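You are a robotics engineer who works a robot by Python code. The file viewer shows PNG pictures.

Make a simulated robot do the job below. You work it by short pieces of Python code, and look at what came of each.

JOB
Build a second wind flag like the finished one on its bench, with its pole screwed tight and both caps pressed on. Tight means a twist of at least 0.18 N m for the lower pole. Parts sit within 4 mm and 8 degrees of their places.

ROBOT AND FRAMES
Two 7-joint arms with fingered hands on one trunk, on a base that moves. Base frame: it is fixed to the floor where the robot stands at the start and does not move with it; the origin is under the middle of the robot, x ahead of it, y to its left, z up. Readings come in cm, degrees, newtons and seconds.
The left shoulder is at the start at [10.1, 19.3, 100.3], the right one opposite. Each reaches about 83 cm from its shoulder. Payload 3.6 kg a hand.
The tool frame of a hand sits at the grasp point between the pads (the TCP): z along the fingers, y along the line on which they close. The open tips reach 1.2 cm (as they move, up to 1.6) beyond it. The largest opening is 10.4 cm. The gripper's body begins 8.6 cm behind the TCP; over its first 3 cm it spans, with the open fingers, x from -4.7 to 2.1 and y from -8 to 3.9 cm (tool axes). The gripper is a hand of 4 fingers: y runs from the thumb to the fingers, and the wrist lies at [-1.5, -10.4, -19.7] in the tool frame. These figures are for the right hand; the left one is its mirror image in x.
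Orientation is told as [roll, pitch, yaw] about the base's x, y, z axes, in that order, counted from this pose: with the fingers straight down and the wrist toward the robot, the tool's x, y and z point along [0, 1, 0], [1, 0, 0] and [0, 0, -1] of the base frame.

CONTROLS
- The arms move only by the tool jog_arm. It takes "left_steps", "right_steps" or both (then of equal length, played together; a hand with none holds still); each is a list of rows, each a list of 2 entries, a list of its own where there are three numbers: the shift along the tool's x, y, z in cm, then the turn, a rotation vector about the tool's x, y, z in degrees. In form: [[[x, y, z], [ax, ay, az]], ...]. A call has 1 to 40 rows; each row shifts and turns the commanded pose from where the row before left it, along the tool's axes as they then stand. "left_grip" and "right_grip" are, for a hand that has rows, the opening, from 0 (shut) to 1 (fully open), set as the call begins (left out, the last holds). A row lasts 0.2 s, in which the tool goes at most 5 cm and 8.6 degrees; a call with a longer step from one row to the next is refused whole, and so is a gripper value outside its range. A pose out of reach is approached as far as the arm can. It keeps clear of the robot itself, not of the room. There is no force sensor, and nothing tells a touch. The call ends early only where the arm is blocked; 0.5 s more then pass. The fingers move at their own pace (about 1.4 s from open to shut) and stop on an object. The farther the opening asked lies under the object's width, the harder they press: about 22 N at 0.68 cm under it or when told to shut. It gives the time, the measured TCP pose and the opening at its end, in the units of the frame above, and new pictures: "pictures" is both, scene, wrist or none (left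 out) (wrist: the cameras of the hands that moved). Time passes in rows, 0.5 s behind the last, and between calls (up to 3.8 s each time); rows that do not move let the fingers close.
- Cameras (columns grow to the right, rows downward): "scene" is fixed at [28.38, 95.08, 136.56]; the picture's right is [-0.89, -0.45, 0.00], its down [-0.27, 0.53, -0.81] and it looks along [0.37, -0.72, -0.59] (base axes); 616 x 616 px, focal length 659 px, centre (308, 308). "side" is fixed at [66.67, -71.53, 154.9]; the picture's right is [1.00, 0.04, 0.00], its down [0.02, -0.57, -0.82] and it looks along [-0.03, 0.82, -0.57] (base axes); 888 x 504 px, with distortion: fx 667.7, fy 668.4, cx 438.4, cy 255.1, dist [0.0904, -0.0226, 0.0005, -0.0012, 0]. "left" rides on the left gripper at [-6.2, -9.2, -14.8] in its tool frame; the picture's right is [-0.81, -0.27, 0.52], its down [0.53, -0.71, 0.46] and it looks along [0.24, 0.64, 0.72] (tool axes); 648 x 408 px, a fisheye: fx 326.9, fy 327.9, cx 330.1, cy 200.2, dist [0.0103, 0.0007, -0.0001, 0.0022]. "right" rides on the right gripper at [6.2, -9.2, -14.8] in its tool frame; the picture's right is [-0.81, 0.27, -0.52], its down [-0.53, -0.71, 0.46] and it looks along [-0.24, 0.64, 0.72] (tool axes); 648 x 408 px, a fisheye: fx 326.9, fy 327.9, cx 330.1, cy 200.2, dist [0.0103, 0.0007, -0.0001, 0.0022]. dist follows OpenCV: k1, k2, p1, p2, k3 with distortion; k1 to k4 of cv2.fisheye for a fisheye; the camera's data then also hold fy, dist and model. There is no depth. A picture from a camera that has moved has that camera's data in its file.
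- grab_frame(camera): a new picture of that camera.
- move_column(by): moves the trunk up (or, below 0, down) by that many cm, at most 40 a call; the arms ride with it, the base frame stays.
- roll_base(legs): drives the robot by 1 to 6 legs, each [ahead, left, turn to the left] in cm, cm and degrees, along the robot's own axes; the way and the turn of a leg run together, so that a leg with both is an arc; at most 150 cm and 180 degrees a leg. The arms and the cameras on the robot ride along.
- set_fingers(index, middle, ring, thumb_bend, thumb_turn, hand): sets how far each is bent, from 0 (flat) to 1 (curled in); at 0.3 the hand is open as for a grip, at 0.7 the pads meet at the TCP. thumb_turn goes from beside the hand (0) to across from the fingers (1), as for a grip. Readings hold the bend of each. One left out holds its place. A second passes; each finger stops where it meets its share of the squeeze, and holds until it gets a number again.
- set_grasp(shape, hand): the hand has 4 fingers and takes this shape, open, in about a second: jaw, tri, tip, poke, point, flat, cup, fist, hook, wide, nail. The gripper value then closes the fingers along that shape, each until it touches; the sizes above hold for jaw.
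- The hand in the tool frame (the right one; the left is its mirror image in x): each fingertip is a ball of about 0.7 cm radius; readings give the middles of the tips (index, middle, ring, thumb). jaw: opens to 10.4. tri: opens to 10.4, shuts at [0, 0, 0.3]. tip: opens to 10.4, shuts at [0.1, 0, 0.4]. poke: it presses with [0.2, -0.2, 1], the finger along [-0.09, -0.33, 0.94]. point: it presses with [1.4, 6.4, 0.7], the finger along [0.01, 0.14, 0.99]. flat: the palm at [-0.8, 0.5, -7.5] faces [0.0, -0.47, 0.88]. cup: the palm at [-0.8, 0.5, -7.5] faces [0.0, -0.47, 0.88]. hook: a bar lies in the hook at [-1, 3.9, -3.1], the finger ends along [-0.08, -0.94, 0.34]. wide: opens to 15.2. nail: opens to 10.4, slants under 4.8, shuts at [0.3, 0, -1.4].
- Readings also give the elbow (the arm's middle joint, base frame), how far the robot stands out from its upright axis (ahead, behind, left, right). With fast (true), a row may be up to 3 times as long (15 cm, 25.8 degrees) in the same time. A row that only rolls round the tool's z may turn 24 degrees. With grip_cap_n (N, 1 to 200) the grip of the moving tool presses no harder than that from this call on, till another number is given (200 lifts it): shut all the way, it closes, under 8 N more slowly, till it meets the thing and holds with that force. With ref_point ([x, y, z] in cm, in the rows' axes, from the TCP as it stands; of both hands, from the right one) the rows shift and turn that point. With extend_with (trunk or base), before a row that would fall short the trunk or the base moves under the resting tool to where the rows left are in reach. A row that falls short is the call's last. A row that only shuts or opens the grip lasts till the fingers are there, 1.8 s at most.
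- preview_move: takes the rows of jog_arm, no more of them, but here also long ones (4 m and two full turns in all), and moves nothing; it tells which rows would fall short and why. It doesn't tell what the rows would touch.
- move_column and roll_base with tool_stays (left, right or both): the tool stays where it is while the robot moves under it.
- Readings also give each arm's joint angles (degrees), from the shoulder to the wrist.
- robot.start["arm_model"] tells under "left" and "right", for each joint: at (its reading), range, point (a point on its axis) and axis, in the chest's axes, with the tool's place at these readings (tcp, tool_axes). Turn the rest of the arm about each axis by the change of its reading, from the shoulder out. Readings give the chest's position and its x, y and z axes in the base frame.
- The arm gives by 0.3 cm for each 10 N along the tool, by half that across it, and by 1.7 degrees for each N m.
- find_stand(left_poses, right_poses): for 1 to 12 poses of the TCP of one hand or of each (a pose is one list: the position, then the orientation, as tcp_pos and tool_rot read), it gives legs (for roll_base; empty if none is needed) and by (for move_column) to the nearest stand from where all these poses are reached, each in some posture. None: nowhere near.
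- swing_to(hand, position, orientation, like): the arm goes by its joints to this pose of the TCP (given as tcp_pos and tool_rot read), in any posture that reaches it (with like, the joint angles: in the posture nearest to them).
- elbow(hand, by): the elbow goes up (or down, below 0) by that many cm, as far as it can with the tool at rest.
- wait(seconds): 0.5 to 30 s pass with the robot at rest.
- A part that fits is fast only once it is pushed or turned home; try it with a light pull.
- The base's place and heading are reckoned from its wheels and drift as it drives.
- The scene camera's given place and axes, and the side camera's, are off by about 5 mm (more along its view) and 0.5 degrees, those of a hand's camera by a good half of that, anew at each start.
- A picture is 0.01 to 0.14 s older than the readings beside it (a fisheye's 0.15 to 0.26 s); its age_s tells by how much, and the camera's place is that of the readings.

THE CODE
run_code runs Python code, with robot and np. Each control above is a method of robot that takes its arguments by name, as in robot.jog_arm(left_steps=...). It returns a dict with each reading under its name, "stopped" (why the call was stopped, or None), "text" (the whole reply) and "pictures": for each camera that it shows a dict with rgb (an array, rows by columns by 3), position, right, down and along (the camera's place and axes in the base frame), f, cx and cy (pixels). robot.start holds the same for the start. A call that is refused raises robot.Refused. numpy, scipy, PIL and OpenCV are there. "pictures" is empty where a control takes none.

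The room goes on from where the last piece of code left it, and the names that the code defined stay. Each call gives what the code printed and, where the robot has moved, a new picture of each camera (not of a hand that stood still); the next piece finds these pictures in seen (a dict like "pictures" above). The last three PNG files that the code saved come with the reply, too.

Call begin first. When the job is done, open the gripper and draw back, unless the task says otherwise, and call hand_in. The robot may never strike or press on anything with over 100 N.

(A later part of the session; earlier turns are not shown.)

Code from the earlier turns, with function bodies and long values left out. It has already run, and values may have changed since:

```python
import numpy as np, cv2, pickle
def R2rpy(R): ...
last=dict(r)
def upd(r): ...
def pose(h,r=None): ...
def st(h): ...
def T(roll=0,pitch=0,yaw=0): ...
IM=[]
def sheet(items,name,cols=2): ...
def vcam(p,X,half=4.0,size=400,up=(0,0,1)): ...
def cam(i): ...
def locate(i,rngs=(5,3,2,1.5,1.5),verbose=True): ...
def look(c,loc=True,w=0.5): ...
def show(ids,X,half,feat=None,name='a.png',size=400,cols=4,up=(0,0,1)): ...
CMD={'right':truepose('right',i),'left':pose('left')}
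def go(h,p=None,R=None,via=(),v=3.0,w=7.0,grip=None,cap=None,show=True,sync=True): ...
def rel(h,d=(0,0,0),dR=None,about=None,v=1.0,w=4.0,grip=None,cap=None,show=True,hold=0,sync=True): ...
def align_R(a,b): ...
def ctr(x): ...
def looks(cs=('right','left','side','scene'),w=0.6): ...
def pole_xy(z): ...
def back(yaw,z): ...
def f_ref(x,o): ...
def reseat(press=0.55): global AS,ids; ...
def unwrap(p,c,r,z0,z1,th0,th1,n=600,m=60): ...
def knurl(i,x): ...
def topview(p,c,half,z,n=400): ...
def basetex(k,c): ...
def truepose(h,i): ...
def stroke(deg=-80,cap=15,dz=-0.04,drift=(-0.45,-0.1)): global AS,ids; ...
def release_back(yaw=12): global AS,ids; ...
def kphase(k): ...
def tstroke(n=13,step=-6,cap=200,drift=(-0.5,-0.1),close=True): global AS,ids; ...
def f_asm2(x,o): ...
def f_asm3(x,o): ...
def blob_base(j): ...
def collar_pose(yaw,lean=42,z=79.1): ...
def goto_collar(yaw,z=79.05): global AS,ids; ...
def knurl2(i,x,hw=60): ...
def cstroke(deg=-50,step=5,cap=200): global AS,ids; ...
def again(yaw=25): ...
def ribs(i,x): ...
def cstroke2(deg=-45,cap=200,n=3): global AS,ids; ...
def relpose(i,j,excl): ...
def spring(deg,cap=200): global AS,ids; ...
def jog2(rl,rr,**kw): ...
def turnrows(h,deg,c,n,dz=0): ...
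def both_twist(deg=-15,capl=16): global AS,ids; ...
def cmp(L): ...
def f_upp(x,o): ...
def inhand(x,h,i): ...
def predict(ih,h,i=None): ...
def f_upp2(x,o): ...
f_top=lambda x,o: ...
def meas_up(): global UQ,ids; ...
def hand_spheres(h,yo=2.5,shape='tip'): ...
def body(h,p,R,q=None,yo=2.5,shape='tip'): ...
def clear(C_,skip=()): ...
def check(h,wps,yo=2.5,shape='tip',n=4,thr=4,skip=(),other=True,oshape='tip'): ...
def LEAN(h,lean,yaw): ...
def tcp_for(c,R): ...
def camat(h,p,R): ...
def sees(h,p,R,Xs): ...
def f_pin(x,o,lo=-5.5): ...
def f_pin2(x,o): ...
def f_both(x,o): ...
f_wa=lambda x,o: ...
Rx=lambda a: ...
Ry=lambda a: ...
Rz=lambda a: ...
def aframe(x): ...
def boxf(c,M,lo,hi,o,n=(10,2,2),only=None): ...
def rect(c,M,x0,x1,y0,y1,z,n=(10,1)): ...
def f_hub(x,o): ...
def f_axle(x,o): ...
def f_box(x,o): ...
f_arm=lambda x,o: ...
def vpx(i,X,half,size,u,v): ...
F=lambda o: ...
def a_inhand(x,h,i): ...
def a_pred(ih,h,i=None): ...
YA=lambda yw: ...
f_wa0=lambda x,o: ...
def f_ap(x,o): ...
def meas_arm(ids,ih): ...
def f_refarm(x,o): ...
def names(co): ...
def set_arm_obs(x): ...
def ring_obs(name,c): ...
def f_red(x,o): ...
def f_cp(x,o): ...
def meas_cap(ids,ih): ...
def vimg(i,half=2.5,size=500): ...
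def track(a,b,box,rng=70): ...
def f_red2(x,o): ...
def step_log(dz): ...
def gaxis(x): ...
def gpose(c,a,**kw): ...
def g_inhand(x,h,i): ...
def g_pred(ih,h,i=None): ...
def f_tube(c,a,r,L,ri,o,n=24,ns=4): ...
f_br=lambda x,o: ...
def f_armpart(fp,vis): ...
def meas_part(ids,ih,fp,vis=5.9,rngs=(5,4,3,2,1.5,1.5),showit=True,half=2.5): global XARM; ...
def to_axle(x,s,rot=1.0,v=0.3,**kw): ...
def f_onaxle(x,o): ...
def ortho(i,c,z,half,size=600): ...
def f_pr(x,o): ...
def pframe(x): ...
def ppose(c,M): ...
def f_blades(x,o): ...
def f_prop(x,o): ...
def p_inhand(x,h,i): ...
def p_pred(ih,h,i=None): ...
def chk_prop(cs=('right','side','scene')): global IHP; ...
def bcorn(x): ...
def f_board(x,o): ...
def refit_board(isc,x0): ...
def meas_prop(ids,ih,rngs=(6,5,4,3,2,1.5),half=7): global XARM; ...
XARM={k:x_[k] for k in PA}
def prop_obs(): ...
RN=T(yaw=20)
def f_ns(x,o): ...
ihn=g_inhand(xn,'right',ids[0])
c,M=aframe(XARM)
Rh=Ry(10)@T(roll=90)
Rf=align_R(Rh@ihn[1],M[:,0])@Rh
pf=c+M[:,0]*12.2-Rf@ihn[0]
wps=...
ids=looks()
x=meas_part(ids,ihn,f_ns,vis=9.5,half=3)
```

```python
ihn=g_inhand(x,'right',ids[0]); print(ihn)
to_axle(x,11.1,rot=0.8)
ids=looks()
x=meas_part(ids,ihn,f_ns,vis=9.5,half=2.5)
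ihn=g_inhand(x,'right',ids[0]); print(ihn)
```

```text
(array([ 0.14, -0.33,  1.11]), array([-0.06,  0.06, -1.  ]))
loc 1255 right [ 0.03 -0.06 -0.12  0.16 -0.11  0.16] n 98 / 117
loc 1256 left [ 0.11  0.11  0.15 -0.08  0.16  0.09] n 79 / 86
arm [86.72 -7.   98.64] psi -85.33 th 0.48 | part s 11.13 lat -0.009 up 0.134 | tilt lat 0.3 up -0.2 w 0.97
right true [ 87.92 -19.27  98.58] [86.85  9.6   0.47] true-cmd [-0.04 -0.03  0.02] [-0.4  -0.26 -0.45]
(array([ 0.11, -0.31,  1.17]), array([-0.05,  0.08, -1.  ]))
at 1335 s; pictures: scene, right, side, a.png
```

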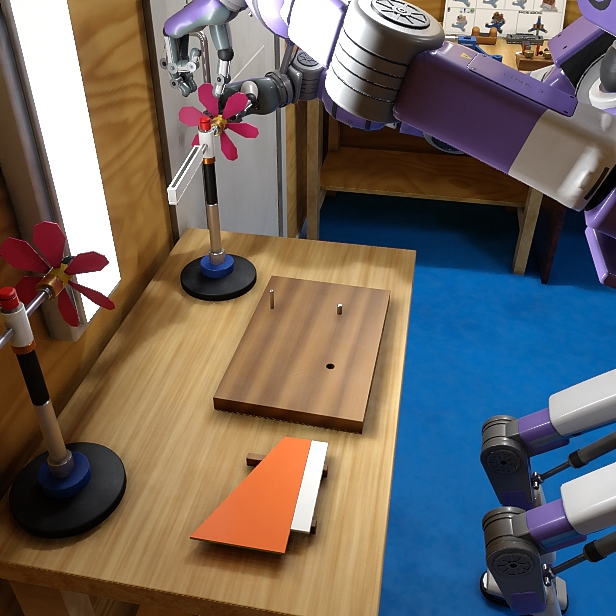

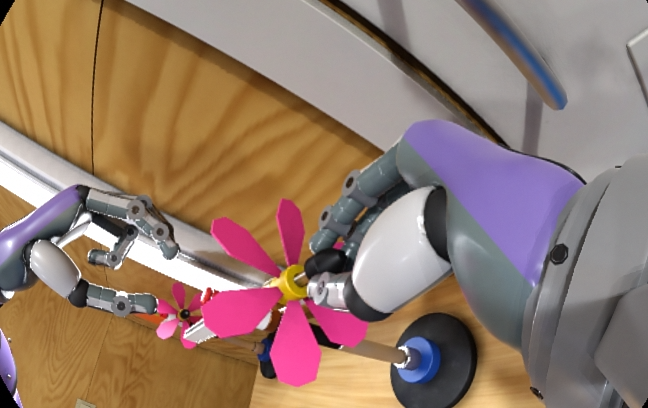

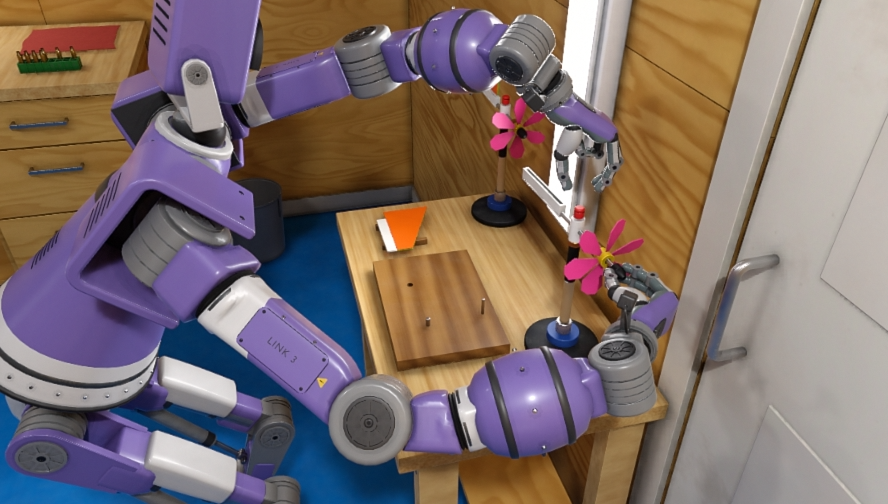

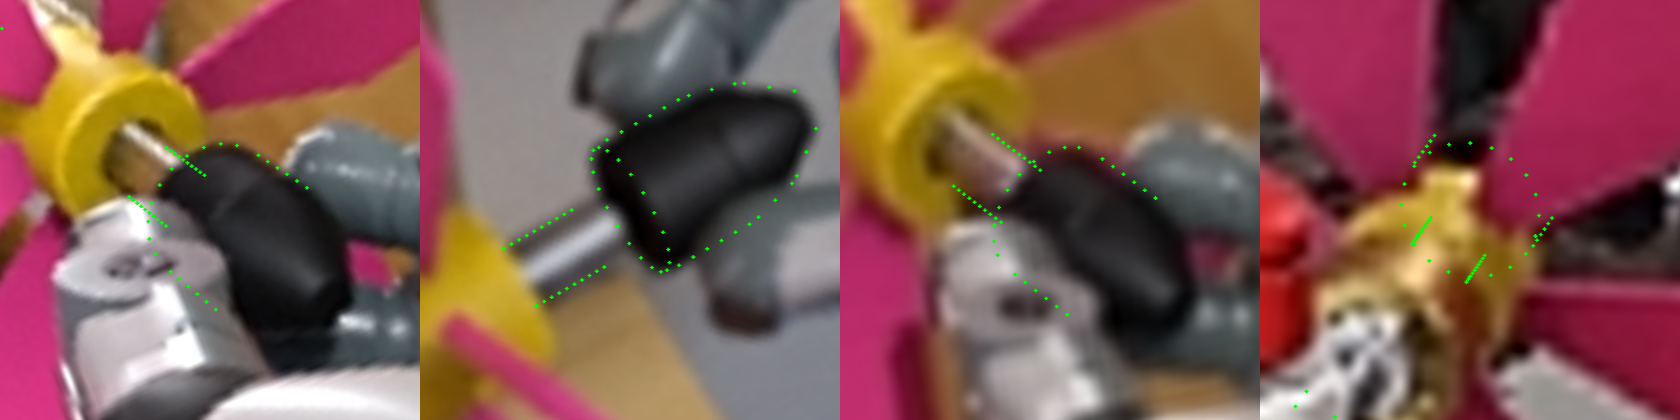

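```python
to_axle(x,10.95,rot=0.0)
ids=looks()
x=meas_part(ids,ihn,f_ns,vis=9.5,half=2.0)
ihn=g_inhand(x,'right',ids[0]); print(ihn)
show(ids[:3],ctr(x),2.0,None,name='b.png',size=560,cols=3)
```

```text
loc 1259 right [ 0.17 -0.09 -0.17  0.22  0.08  0.09] n 89 / 111
loc 1260 left [ 0.11  0.11  0.15 -0.08  0.17  0.09] n 79 / 86
arm [86.74 -6.97 98.6 ] psi -85.25 th 0.60 | part s 11.01 lat 0.036 up -0.086 | tilt lat 1.0 up -0.6 w 1.0
right true [ 87.99 -19.16  98.35] [86.9   9.6   0.45] true-cmd [ 0.03 -0.1  -0.08] [-0.34 -0.26 -0.48]
(array([ 0.07, -0.3 ,  1.22]), array([-0.06,  0.09, -0.99]))
at 1336 s; pictures: scene, side, a.png, b.png
```

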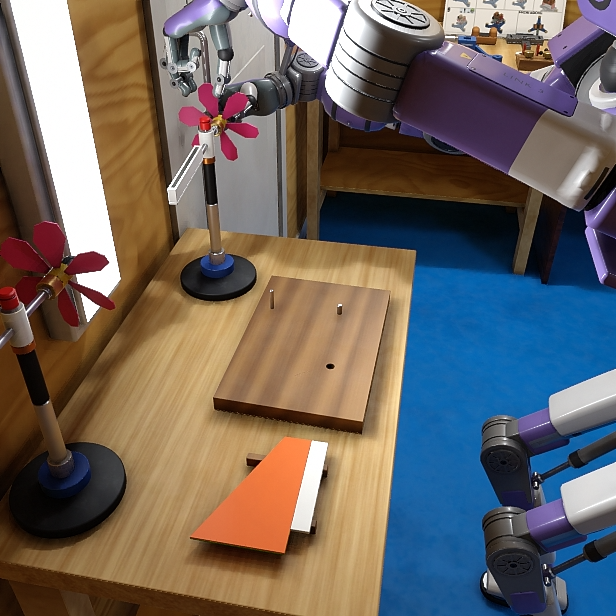

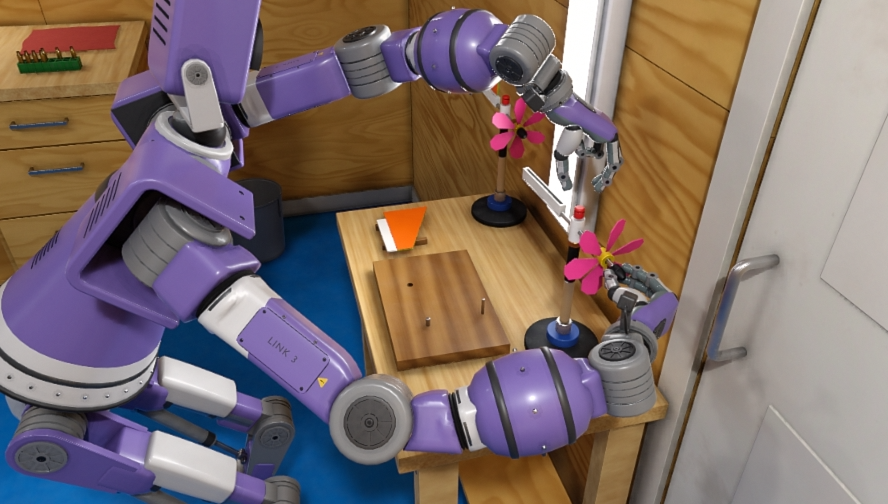

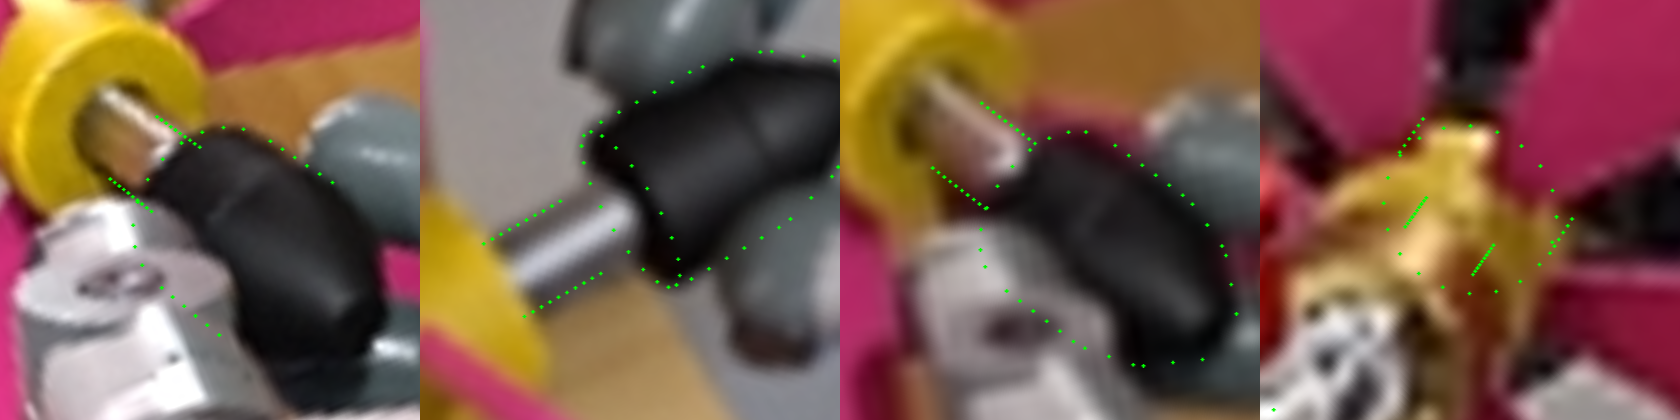

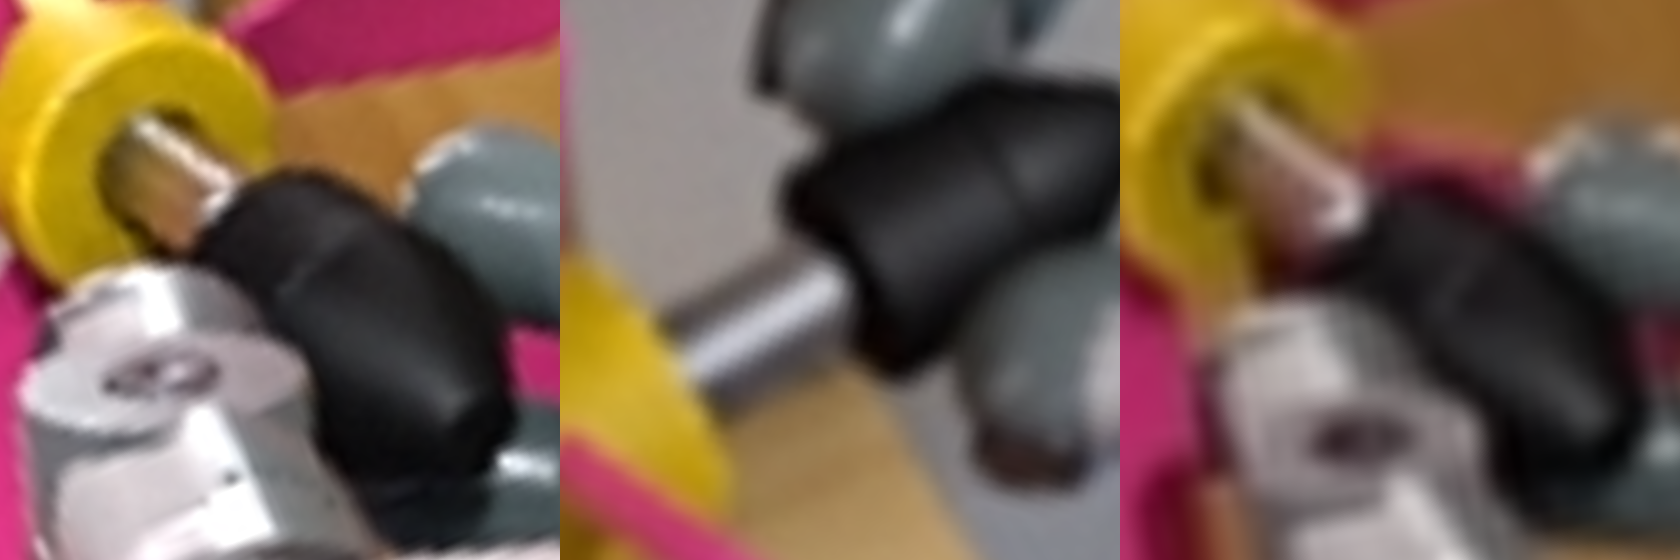

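```python
c,M=aframe(XARM); ax=M[:,0].copy()
def left_patch(i,X=None,half=2.5):
    return vcam(cam(i),X,half,500)['rgb']
Xw=c+ax*8.5
iref=ids[1]; Aref=left_patch(iref,Xw)
rel('right',np.array([0,0,0.06])-M[:,1]*0.02,v=0.3,show=False,sync=False,hold=1)
L=[]
for k in range(3):
    rel('right',-ax*0.2,v=0.2,show=False,sync=False,hold=1)
    i=look('left',loc=False); IM[i]['e']=IM[iref]['e']; B=left_patch(i,Xw)
    print(k,track(Aref,B,(150,150,350,350),rng=25),pose('right')[0]-CMD['right'][0],last['right_gripper_width']); L.append(left_patch(i,c+ax*10.2))
sheet(L,'b.png',3)
ids=looks()
x=meas_part(ids,ihn,f_ns,vis=9.5,half=2.0)
```

```text
0 [-0.02  0.  ] [-0.05  0.2  -0.22] 1.0
1 [-0.07  0.04] [-0.08 -0.11 -0.23] 0.78
2 [-0.13 -0.02] [-0.01 -0.12 -0.22] 0.78
loc 1266 right [ 0.11 -0.09 -0.19  0.16 -0.1   0.11] n 98 / 117
loc 1267 left [ 0.14  0.12  0.18 -0.08  0.18  0.1 ] n 76 / 85
arm [86.73 -6.87 98.6 ] psi -85.55 th 0.30 | part s 10.87 lat -0.011 up -0.063 | tilt lat 0.8 up -4.1 w 0.78
right true [ 87.88 -18.83  98.34] [87.02  9.6   0.43] true-cmd [-0.01 -0.37 -0.15] [-0.23 -0.25 -0.53]
at 1341 s; pictures: scene, side, b.png, a.png
```

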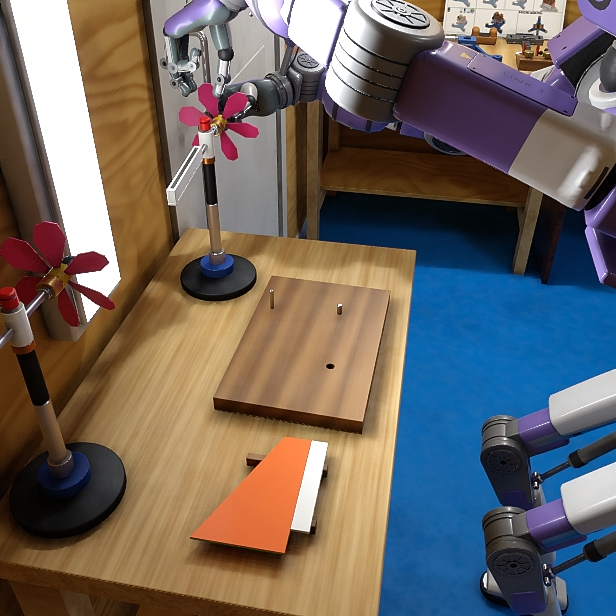

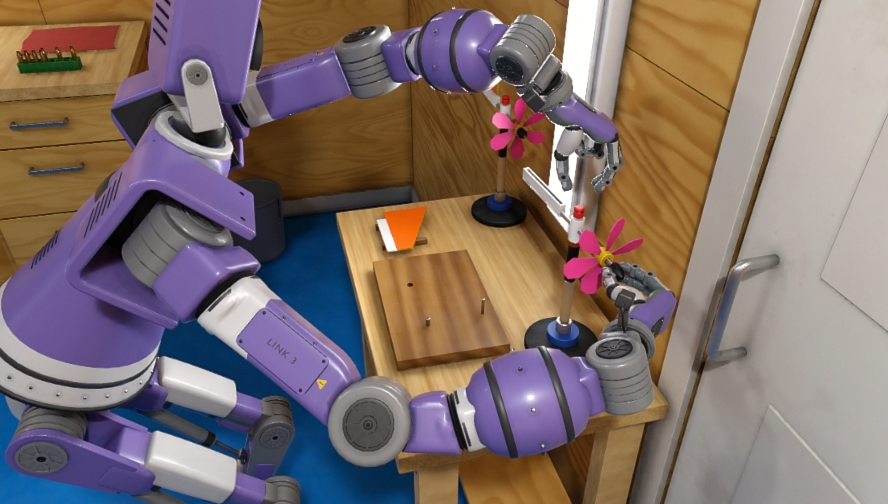

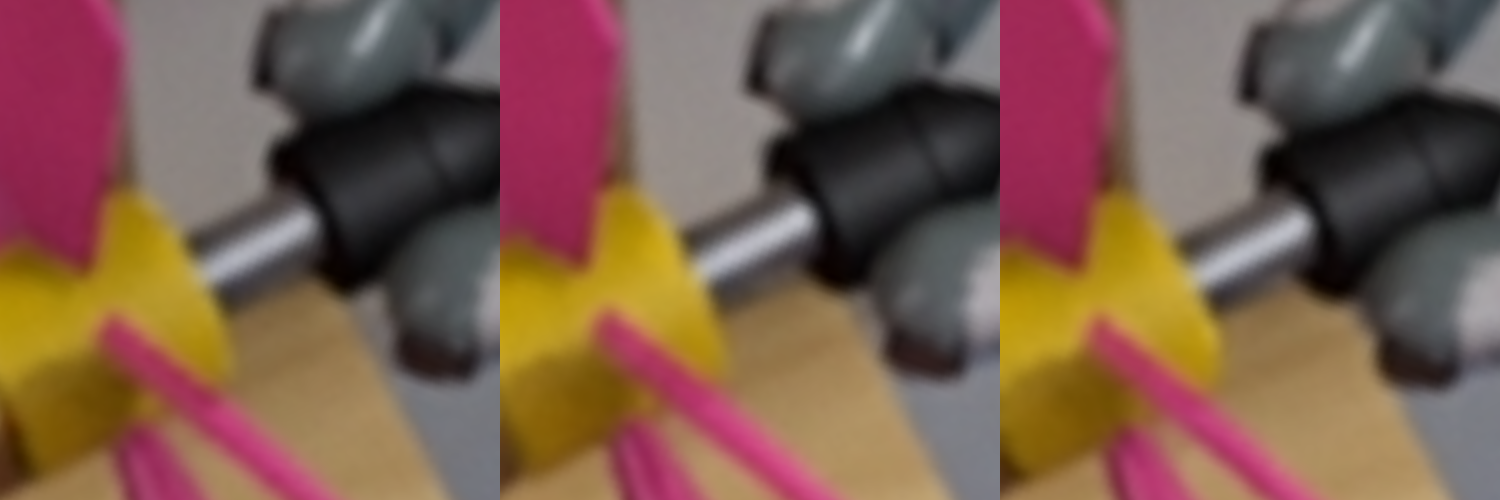

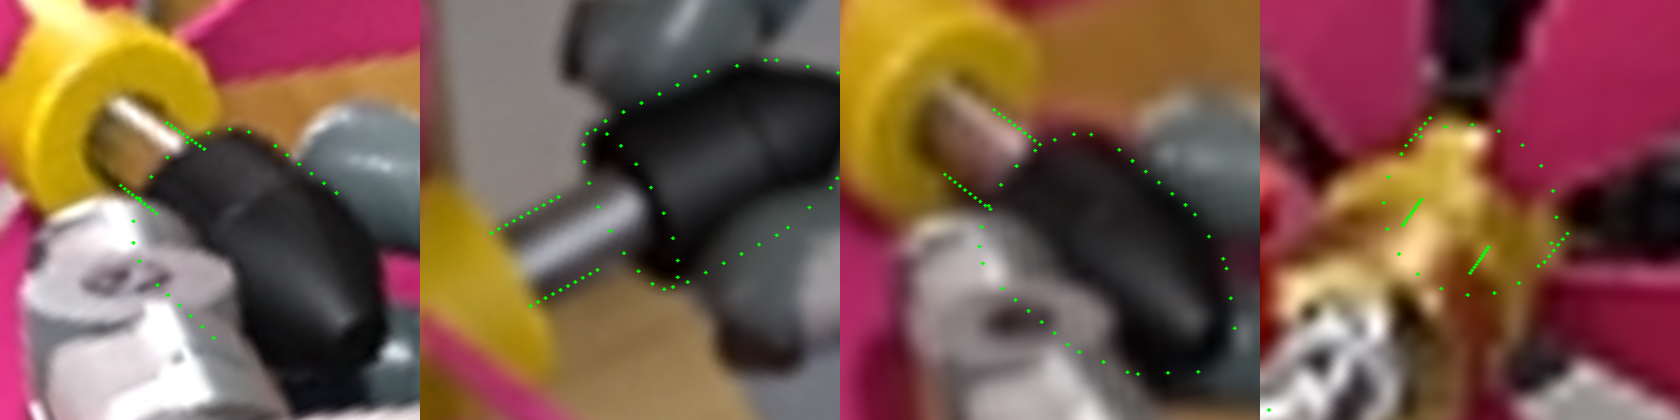

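```python
icatch=ids
rel('right',ax*1.1,v=0.25,show=False,sync=False,hold=1)
ids=looks()
x=meas_part(ids,ihn,f_ns,vis=9.5,half=2.0,showit=False)
def bright(a,g=0.45): 
    a=np.asarray(a).astype(float)/255; return (255*np.clip(a*1.5,0,1)**g).astype(np.uint8)
L=[bright(vcam(cam(i),c+ax*11.3,1.8,520)['rgb']) for i in (ids[0],ids[1],ids[2],icatch[0],icatch[1],icatch[2])]
sheet(L,'b.png',3)
print(cam(ids[1])['position'])
```

```text
loc 1270 right [ 0.15 -0.09 -0.22  0.18 -0.01  0.16] n 91 / 113
loc 1271 left [ 0.14  0.12  0.18 -0.08  0.19  0.1 ] n 81 / 86
arm [86.73 -6.95 98.61] psi -85.70 th 0.58 | part s 11.39 lat 0.016 up 0.098 | tilt lat -1.7 up -0.5 w 0.79
right true [ 87.94 -19.53  98.51] [86.89  9.61  0.48] true-cmd [-0.04  0.03  0.03] [-0.36 -0.24 -0.45]
[ 76.6  -12.05 121.51]
at 1343 s; pictures: scene, right, side, b.png
```

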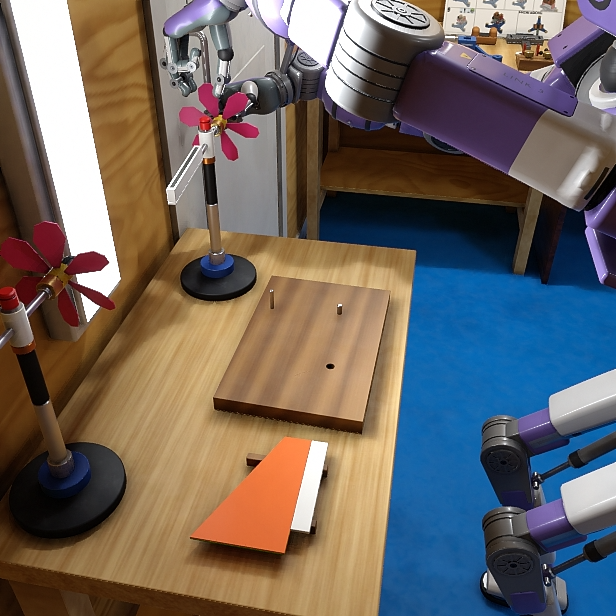

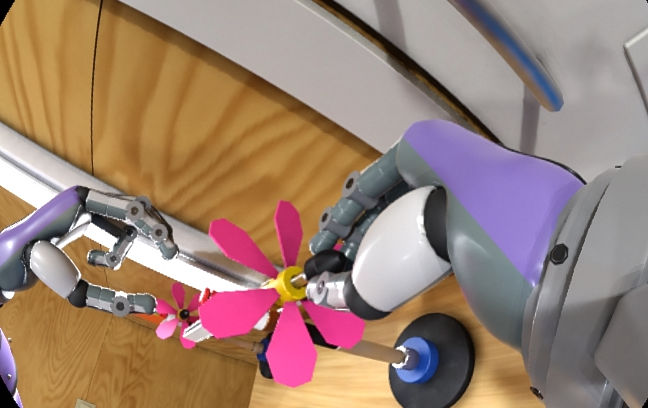

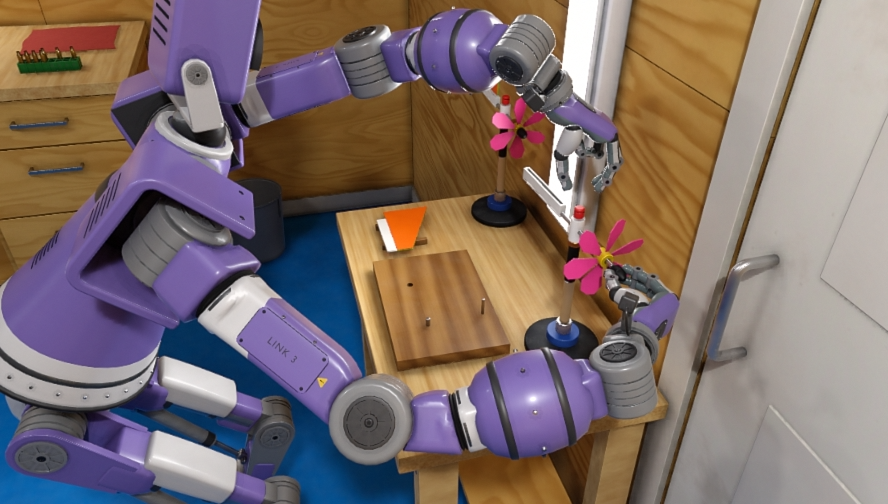

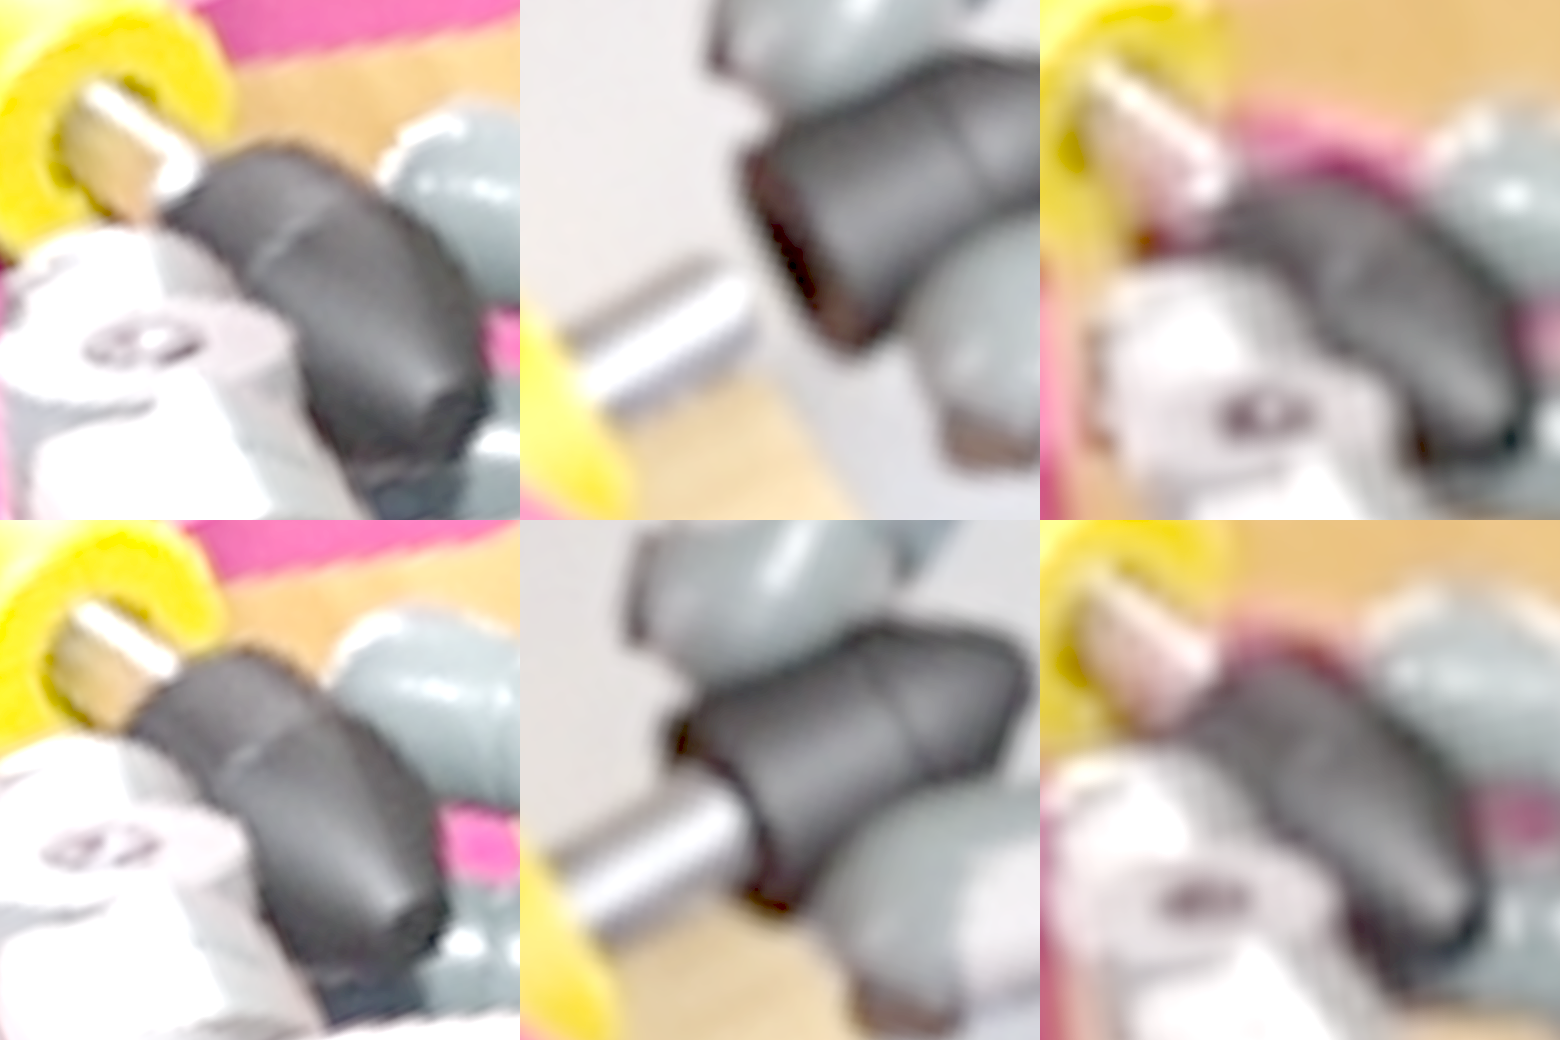

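```python
tipw=c+ax*10.9
for p_,R_ in [((78,-2,94),T(pitch=-40,yaw=5)),((79,-3,93),T(pitch=-40,yaw=10)),((79,-5,93),T(pitch=-35,yaw=0)),((80,-4,91),T(pitch=-30,yaw=0))]:
    print(p_, np.array(p_)+R_@np.array([-6.2,-9.2,-14.8])); print(sees('left',np.array(p_,float),R_,[tipw,c+ax*13,c+ax*8,c]))
check('left',[((77,-4,108),T(pitch=-15,yaw=-5)),((76,-4,100),T(pitch=-35,yaw=0)),((79,-5,93),T(pitch=-35,yaw=0))],yo=2.5,thr=5)
```

```text
(78, -2, 94) [62.04 -9.62 99.42]
cam [62.3 -9.9 99.6] [(487, 57, 'ok', 26.6), (507, 45, 'ok', 27.5), (457, 75, 'ok', 25.6), (369, 132, 'ok', 24.6)]
None
(79, -3, 93) [ 63.77 -11.98  98.42]
cam [ 64.  -12.2  98.6] [(484, 43, 'ok', 24.3), (507, 30, 'ok', 25.0), (451, 63, 'ok', 23.5), (356, 125, 'ok', 23.3)]
None
(79, -5, 93) [ 62.97 -11.2   99.85]
cam [ 63.2 -11.5 100. ] [(436, 62, 'ok', 25.3), (457, 49, 'ok', 26.1), (404, 82, 'ok', 24.5), (314, 143, 'ok', 24.0)]
None
(80, -4, 91) [ 64.63 -10.2   99.22]
cam [ 64.9 -10.5  99.3] [(432, 21, 'ok', 23.9), (454, 8, 'ok', 24.8), (398, 41, 'ok', 23.0), (300, 107, 'ok', 22.2)]
None
[ 77.  -4. 108.] q [144.  11. -87. 100.  60. -88.  84.] err 0.01 {'pole': (3.7, 0)}
[ 76.  -4. 100.] q [ 137.    7. -102.  115.   31.  -99.  109.] err 0.00 {}
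[79. -5. 93.] q [ 130.    4. -109.  106.   23.  -93.  112.] err 0.00 {'tail': (3.9, 1), 'pole': (3.9, 1), 'axle': (4.7, 1)}
at 1343 s; pictures: none, as the robot has not moved
```

```python
go('left',(77.5,-5,93),T(pitch=-38,yaw=0),via=[((77,-4,108),T(pitch=-15,yaw=-5)),((76,-4,100),T(pitch=-35,yaw=0))],v=2.0,w=5)
iprev=ids
ids=looks()
ihn=g_inhand(x,'right',iprev[0])
x=meas_part(ids+[iprev[1]],ihn,f_ns,vis=9.5,half=2.0)
sheet([bright(vcam(cam(ids[1]),c+ax*11.3,2.2,700)['rgb'],0.7)],'b.png',1)
```

```text
left p [77.46 -4.51 92.57] rpy [  0.5 -38.2   0. ] w 3.24 q [ 129.5    2.8 -112.8  109.3   19.4  -97.8  116.4] elb [ 61.2   23.36 113.17]
  !! off command left [-0.04  0.5  -0.43] [ 0.39 -0.2   0.31]
loc 1274 right [ 0.16 -0.08 -0.19  0.19 -0.    0.17] n 91 / 108
loc 1275 left [ 0.1   0.03  0.07 -0.01  0.26 -0.05] n 89 / 94
arm [86.73 -7.01 98.62] psi -85.74 th 0.53 | part s 11.41 lat -0.005 up 0.134 | tilt lat -1.4 up -1.3 w 0.89
right true [ 87.9  -19.57  98.54] [86.82  9.61  0.41] true-cmd [-0.08 -0.01  0.06] [-0.42 -0.24 -0.51]
at 1348 s; pictures: scene, left, side, a.png, b.png
```

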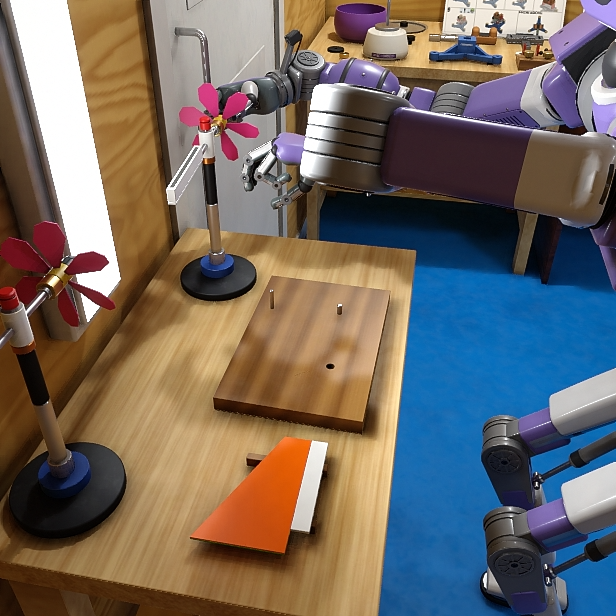

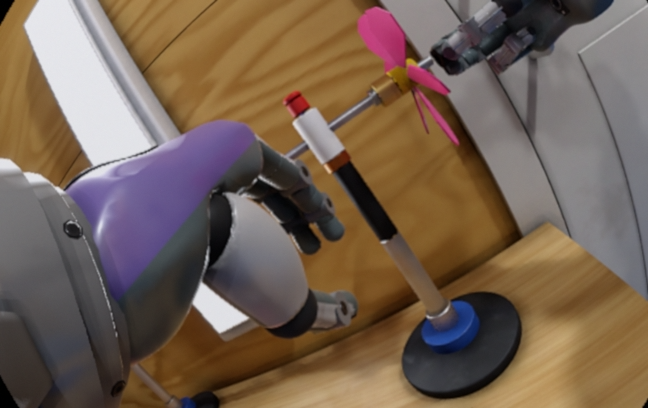

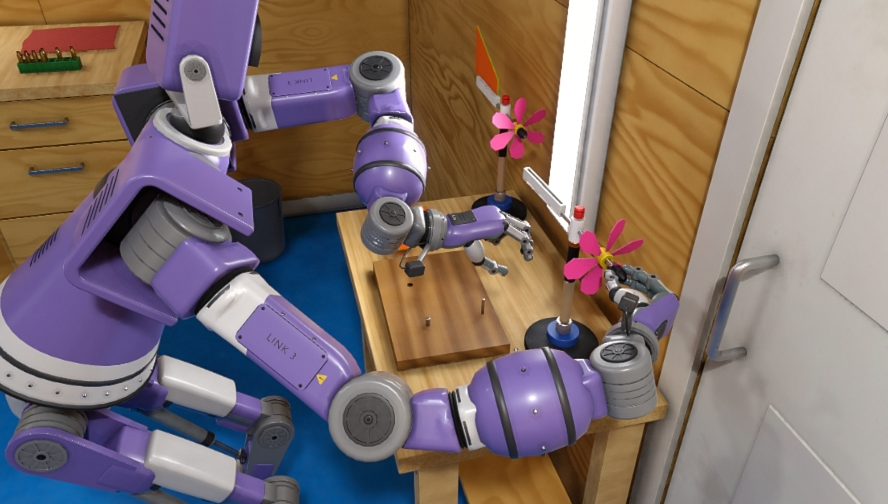

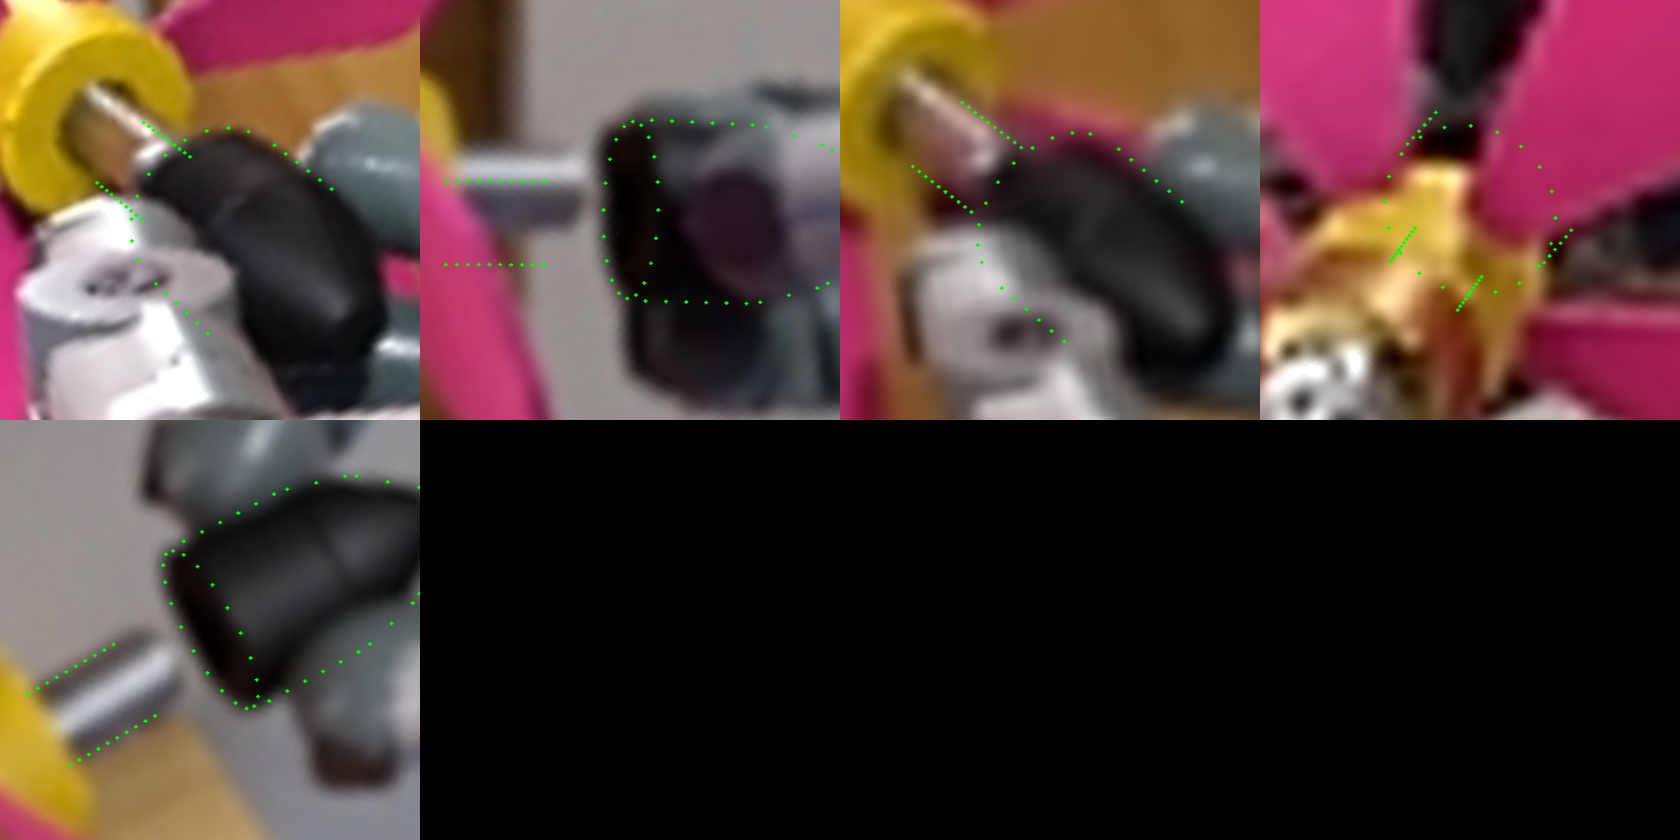

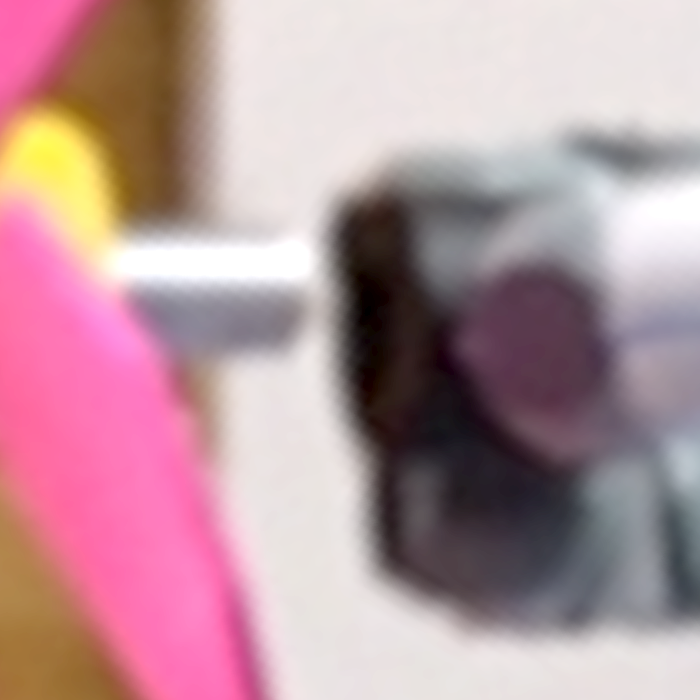

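```python
XARM.update(x=86.66,y=-7.05,z=98.78,th=0.0,psi=np.radians(-85.3))
for i in ids+[iprev[1]]: locate(i,verbose=False)
x=meas_part(ids+[iprev[1]],ihn,f_ns,vis=9.6,half=2.0,rngs=(3,2,2,1.5,1.5))
c,M=aframe(XARM); ax=M[:,0].copy()
show([ids[1]],c+ax*5,9,lambda o:f_armpart(f_ns,9.6)(x,o),name='b.png',size=900,cols=1)
```

```text
arm [86.64 -7.05 98.8 ] psi -86.01 th -0.09 | part s 11.39 lat 0.136 up -0.180 | tilt lat -0.0 up -3.4 w 0.89
right true [ 87.9  -19.58  98.51] [86.88  9.61  0.4 ] true-cmd [-0.08 -0.02  0.02] [-0.36 -0.25 -0.53]
at 1348 s; pictures: a.png, b.png
```

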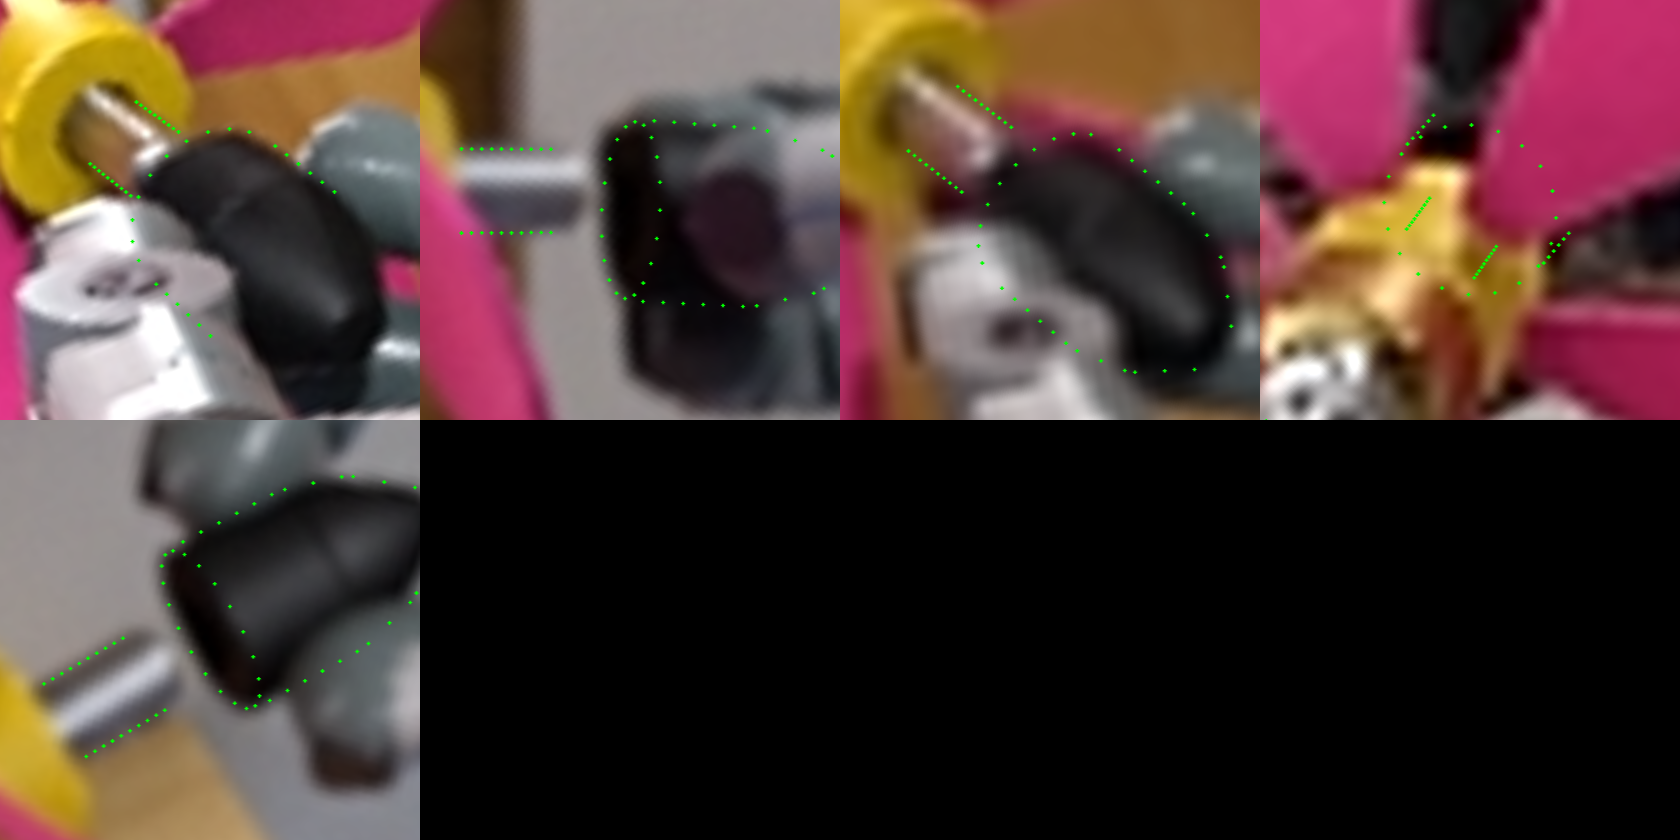

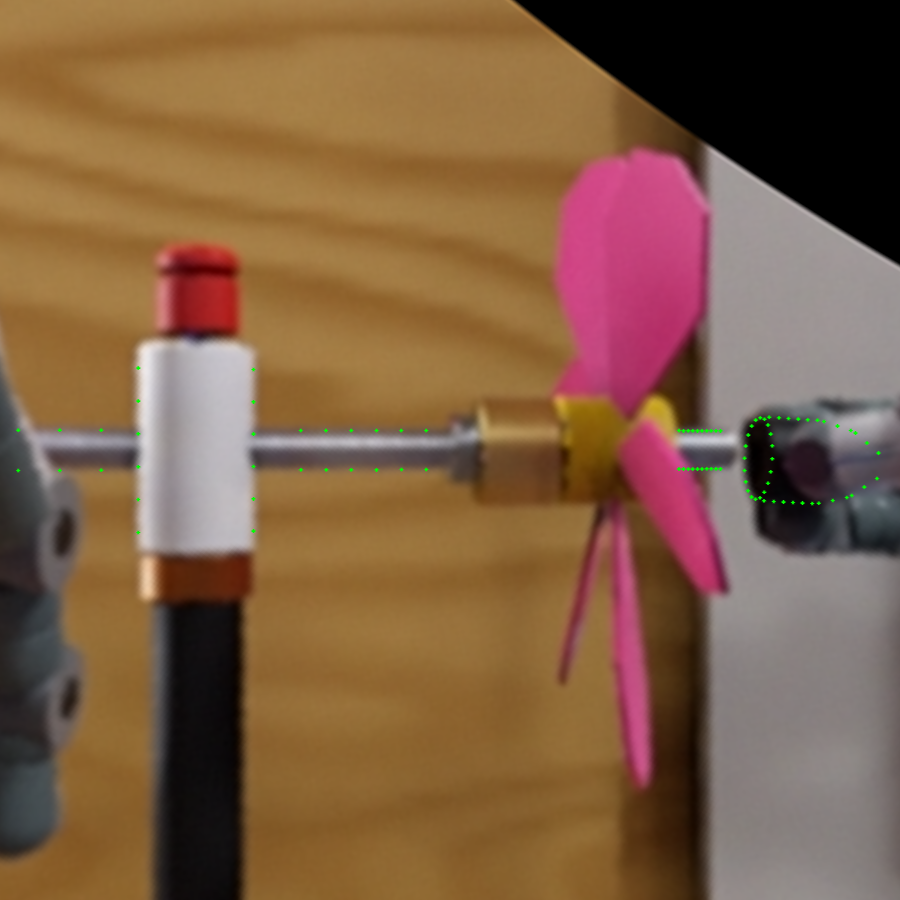

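```python
ihn=g_inhand(x,'right',ids[0]); print(ihn)
to_axle(x,11.0,rot=0.7)
ids=looks()
x=meas_part(ids,ihn,f_ns,vis=9.6,half=2.0,rngs=(3,2,2,1.5,1.5))
```

```text
(array([ 0.14, -0.33,  1.17]), array([-0.1 ,  0.07, -0.99]))
loc 1278 right [ 0.07 -0.09 -0.15  0.15  0.03  0.08] n 101 / 127
loc 1279 left [ 0.1   0.03  0.06 -0.01  0.24 -0.05] n 89 / 93
arm [86.61 -7.06 98.77] psi -86.12 th 0.04 | part s 11.05 lat 0.028 up -0.019 | tilt lat -3.3 up -0.6 w 0.89
right true [ 87.66 -19.16  98.59] [84.32  9.59 -0.04] true-cmd [-0.15  0.02 -0.12] [-0.48 -0.13 -0.55]
at 1349 s; pictures: scene, right, side, a.png
```

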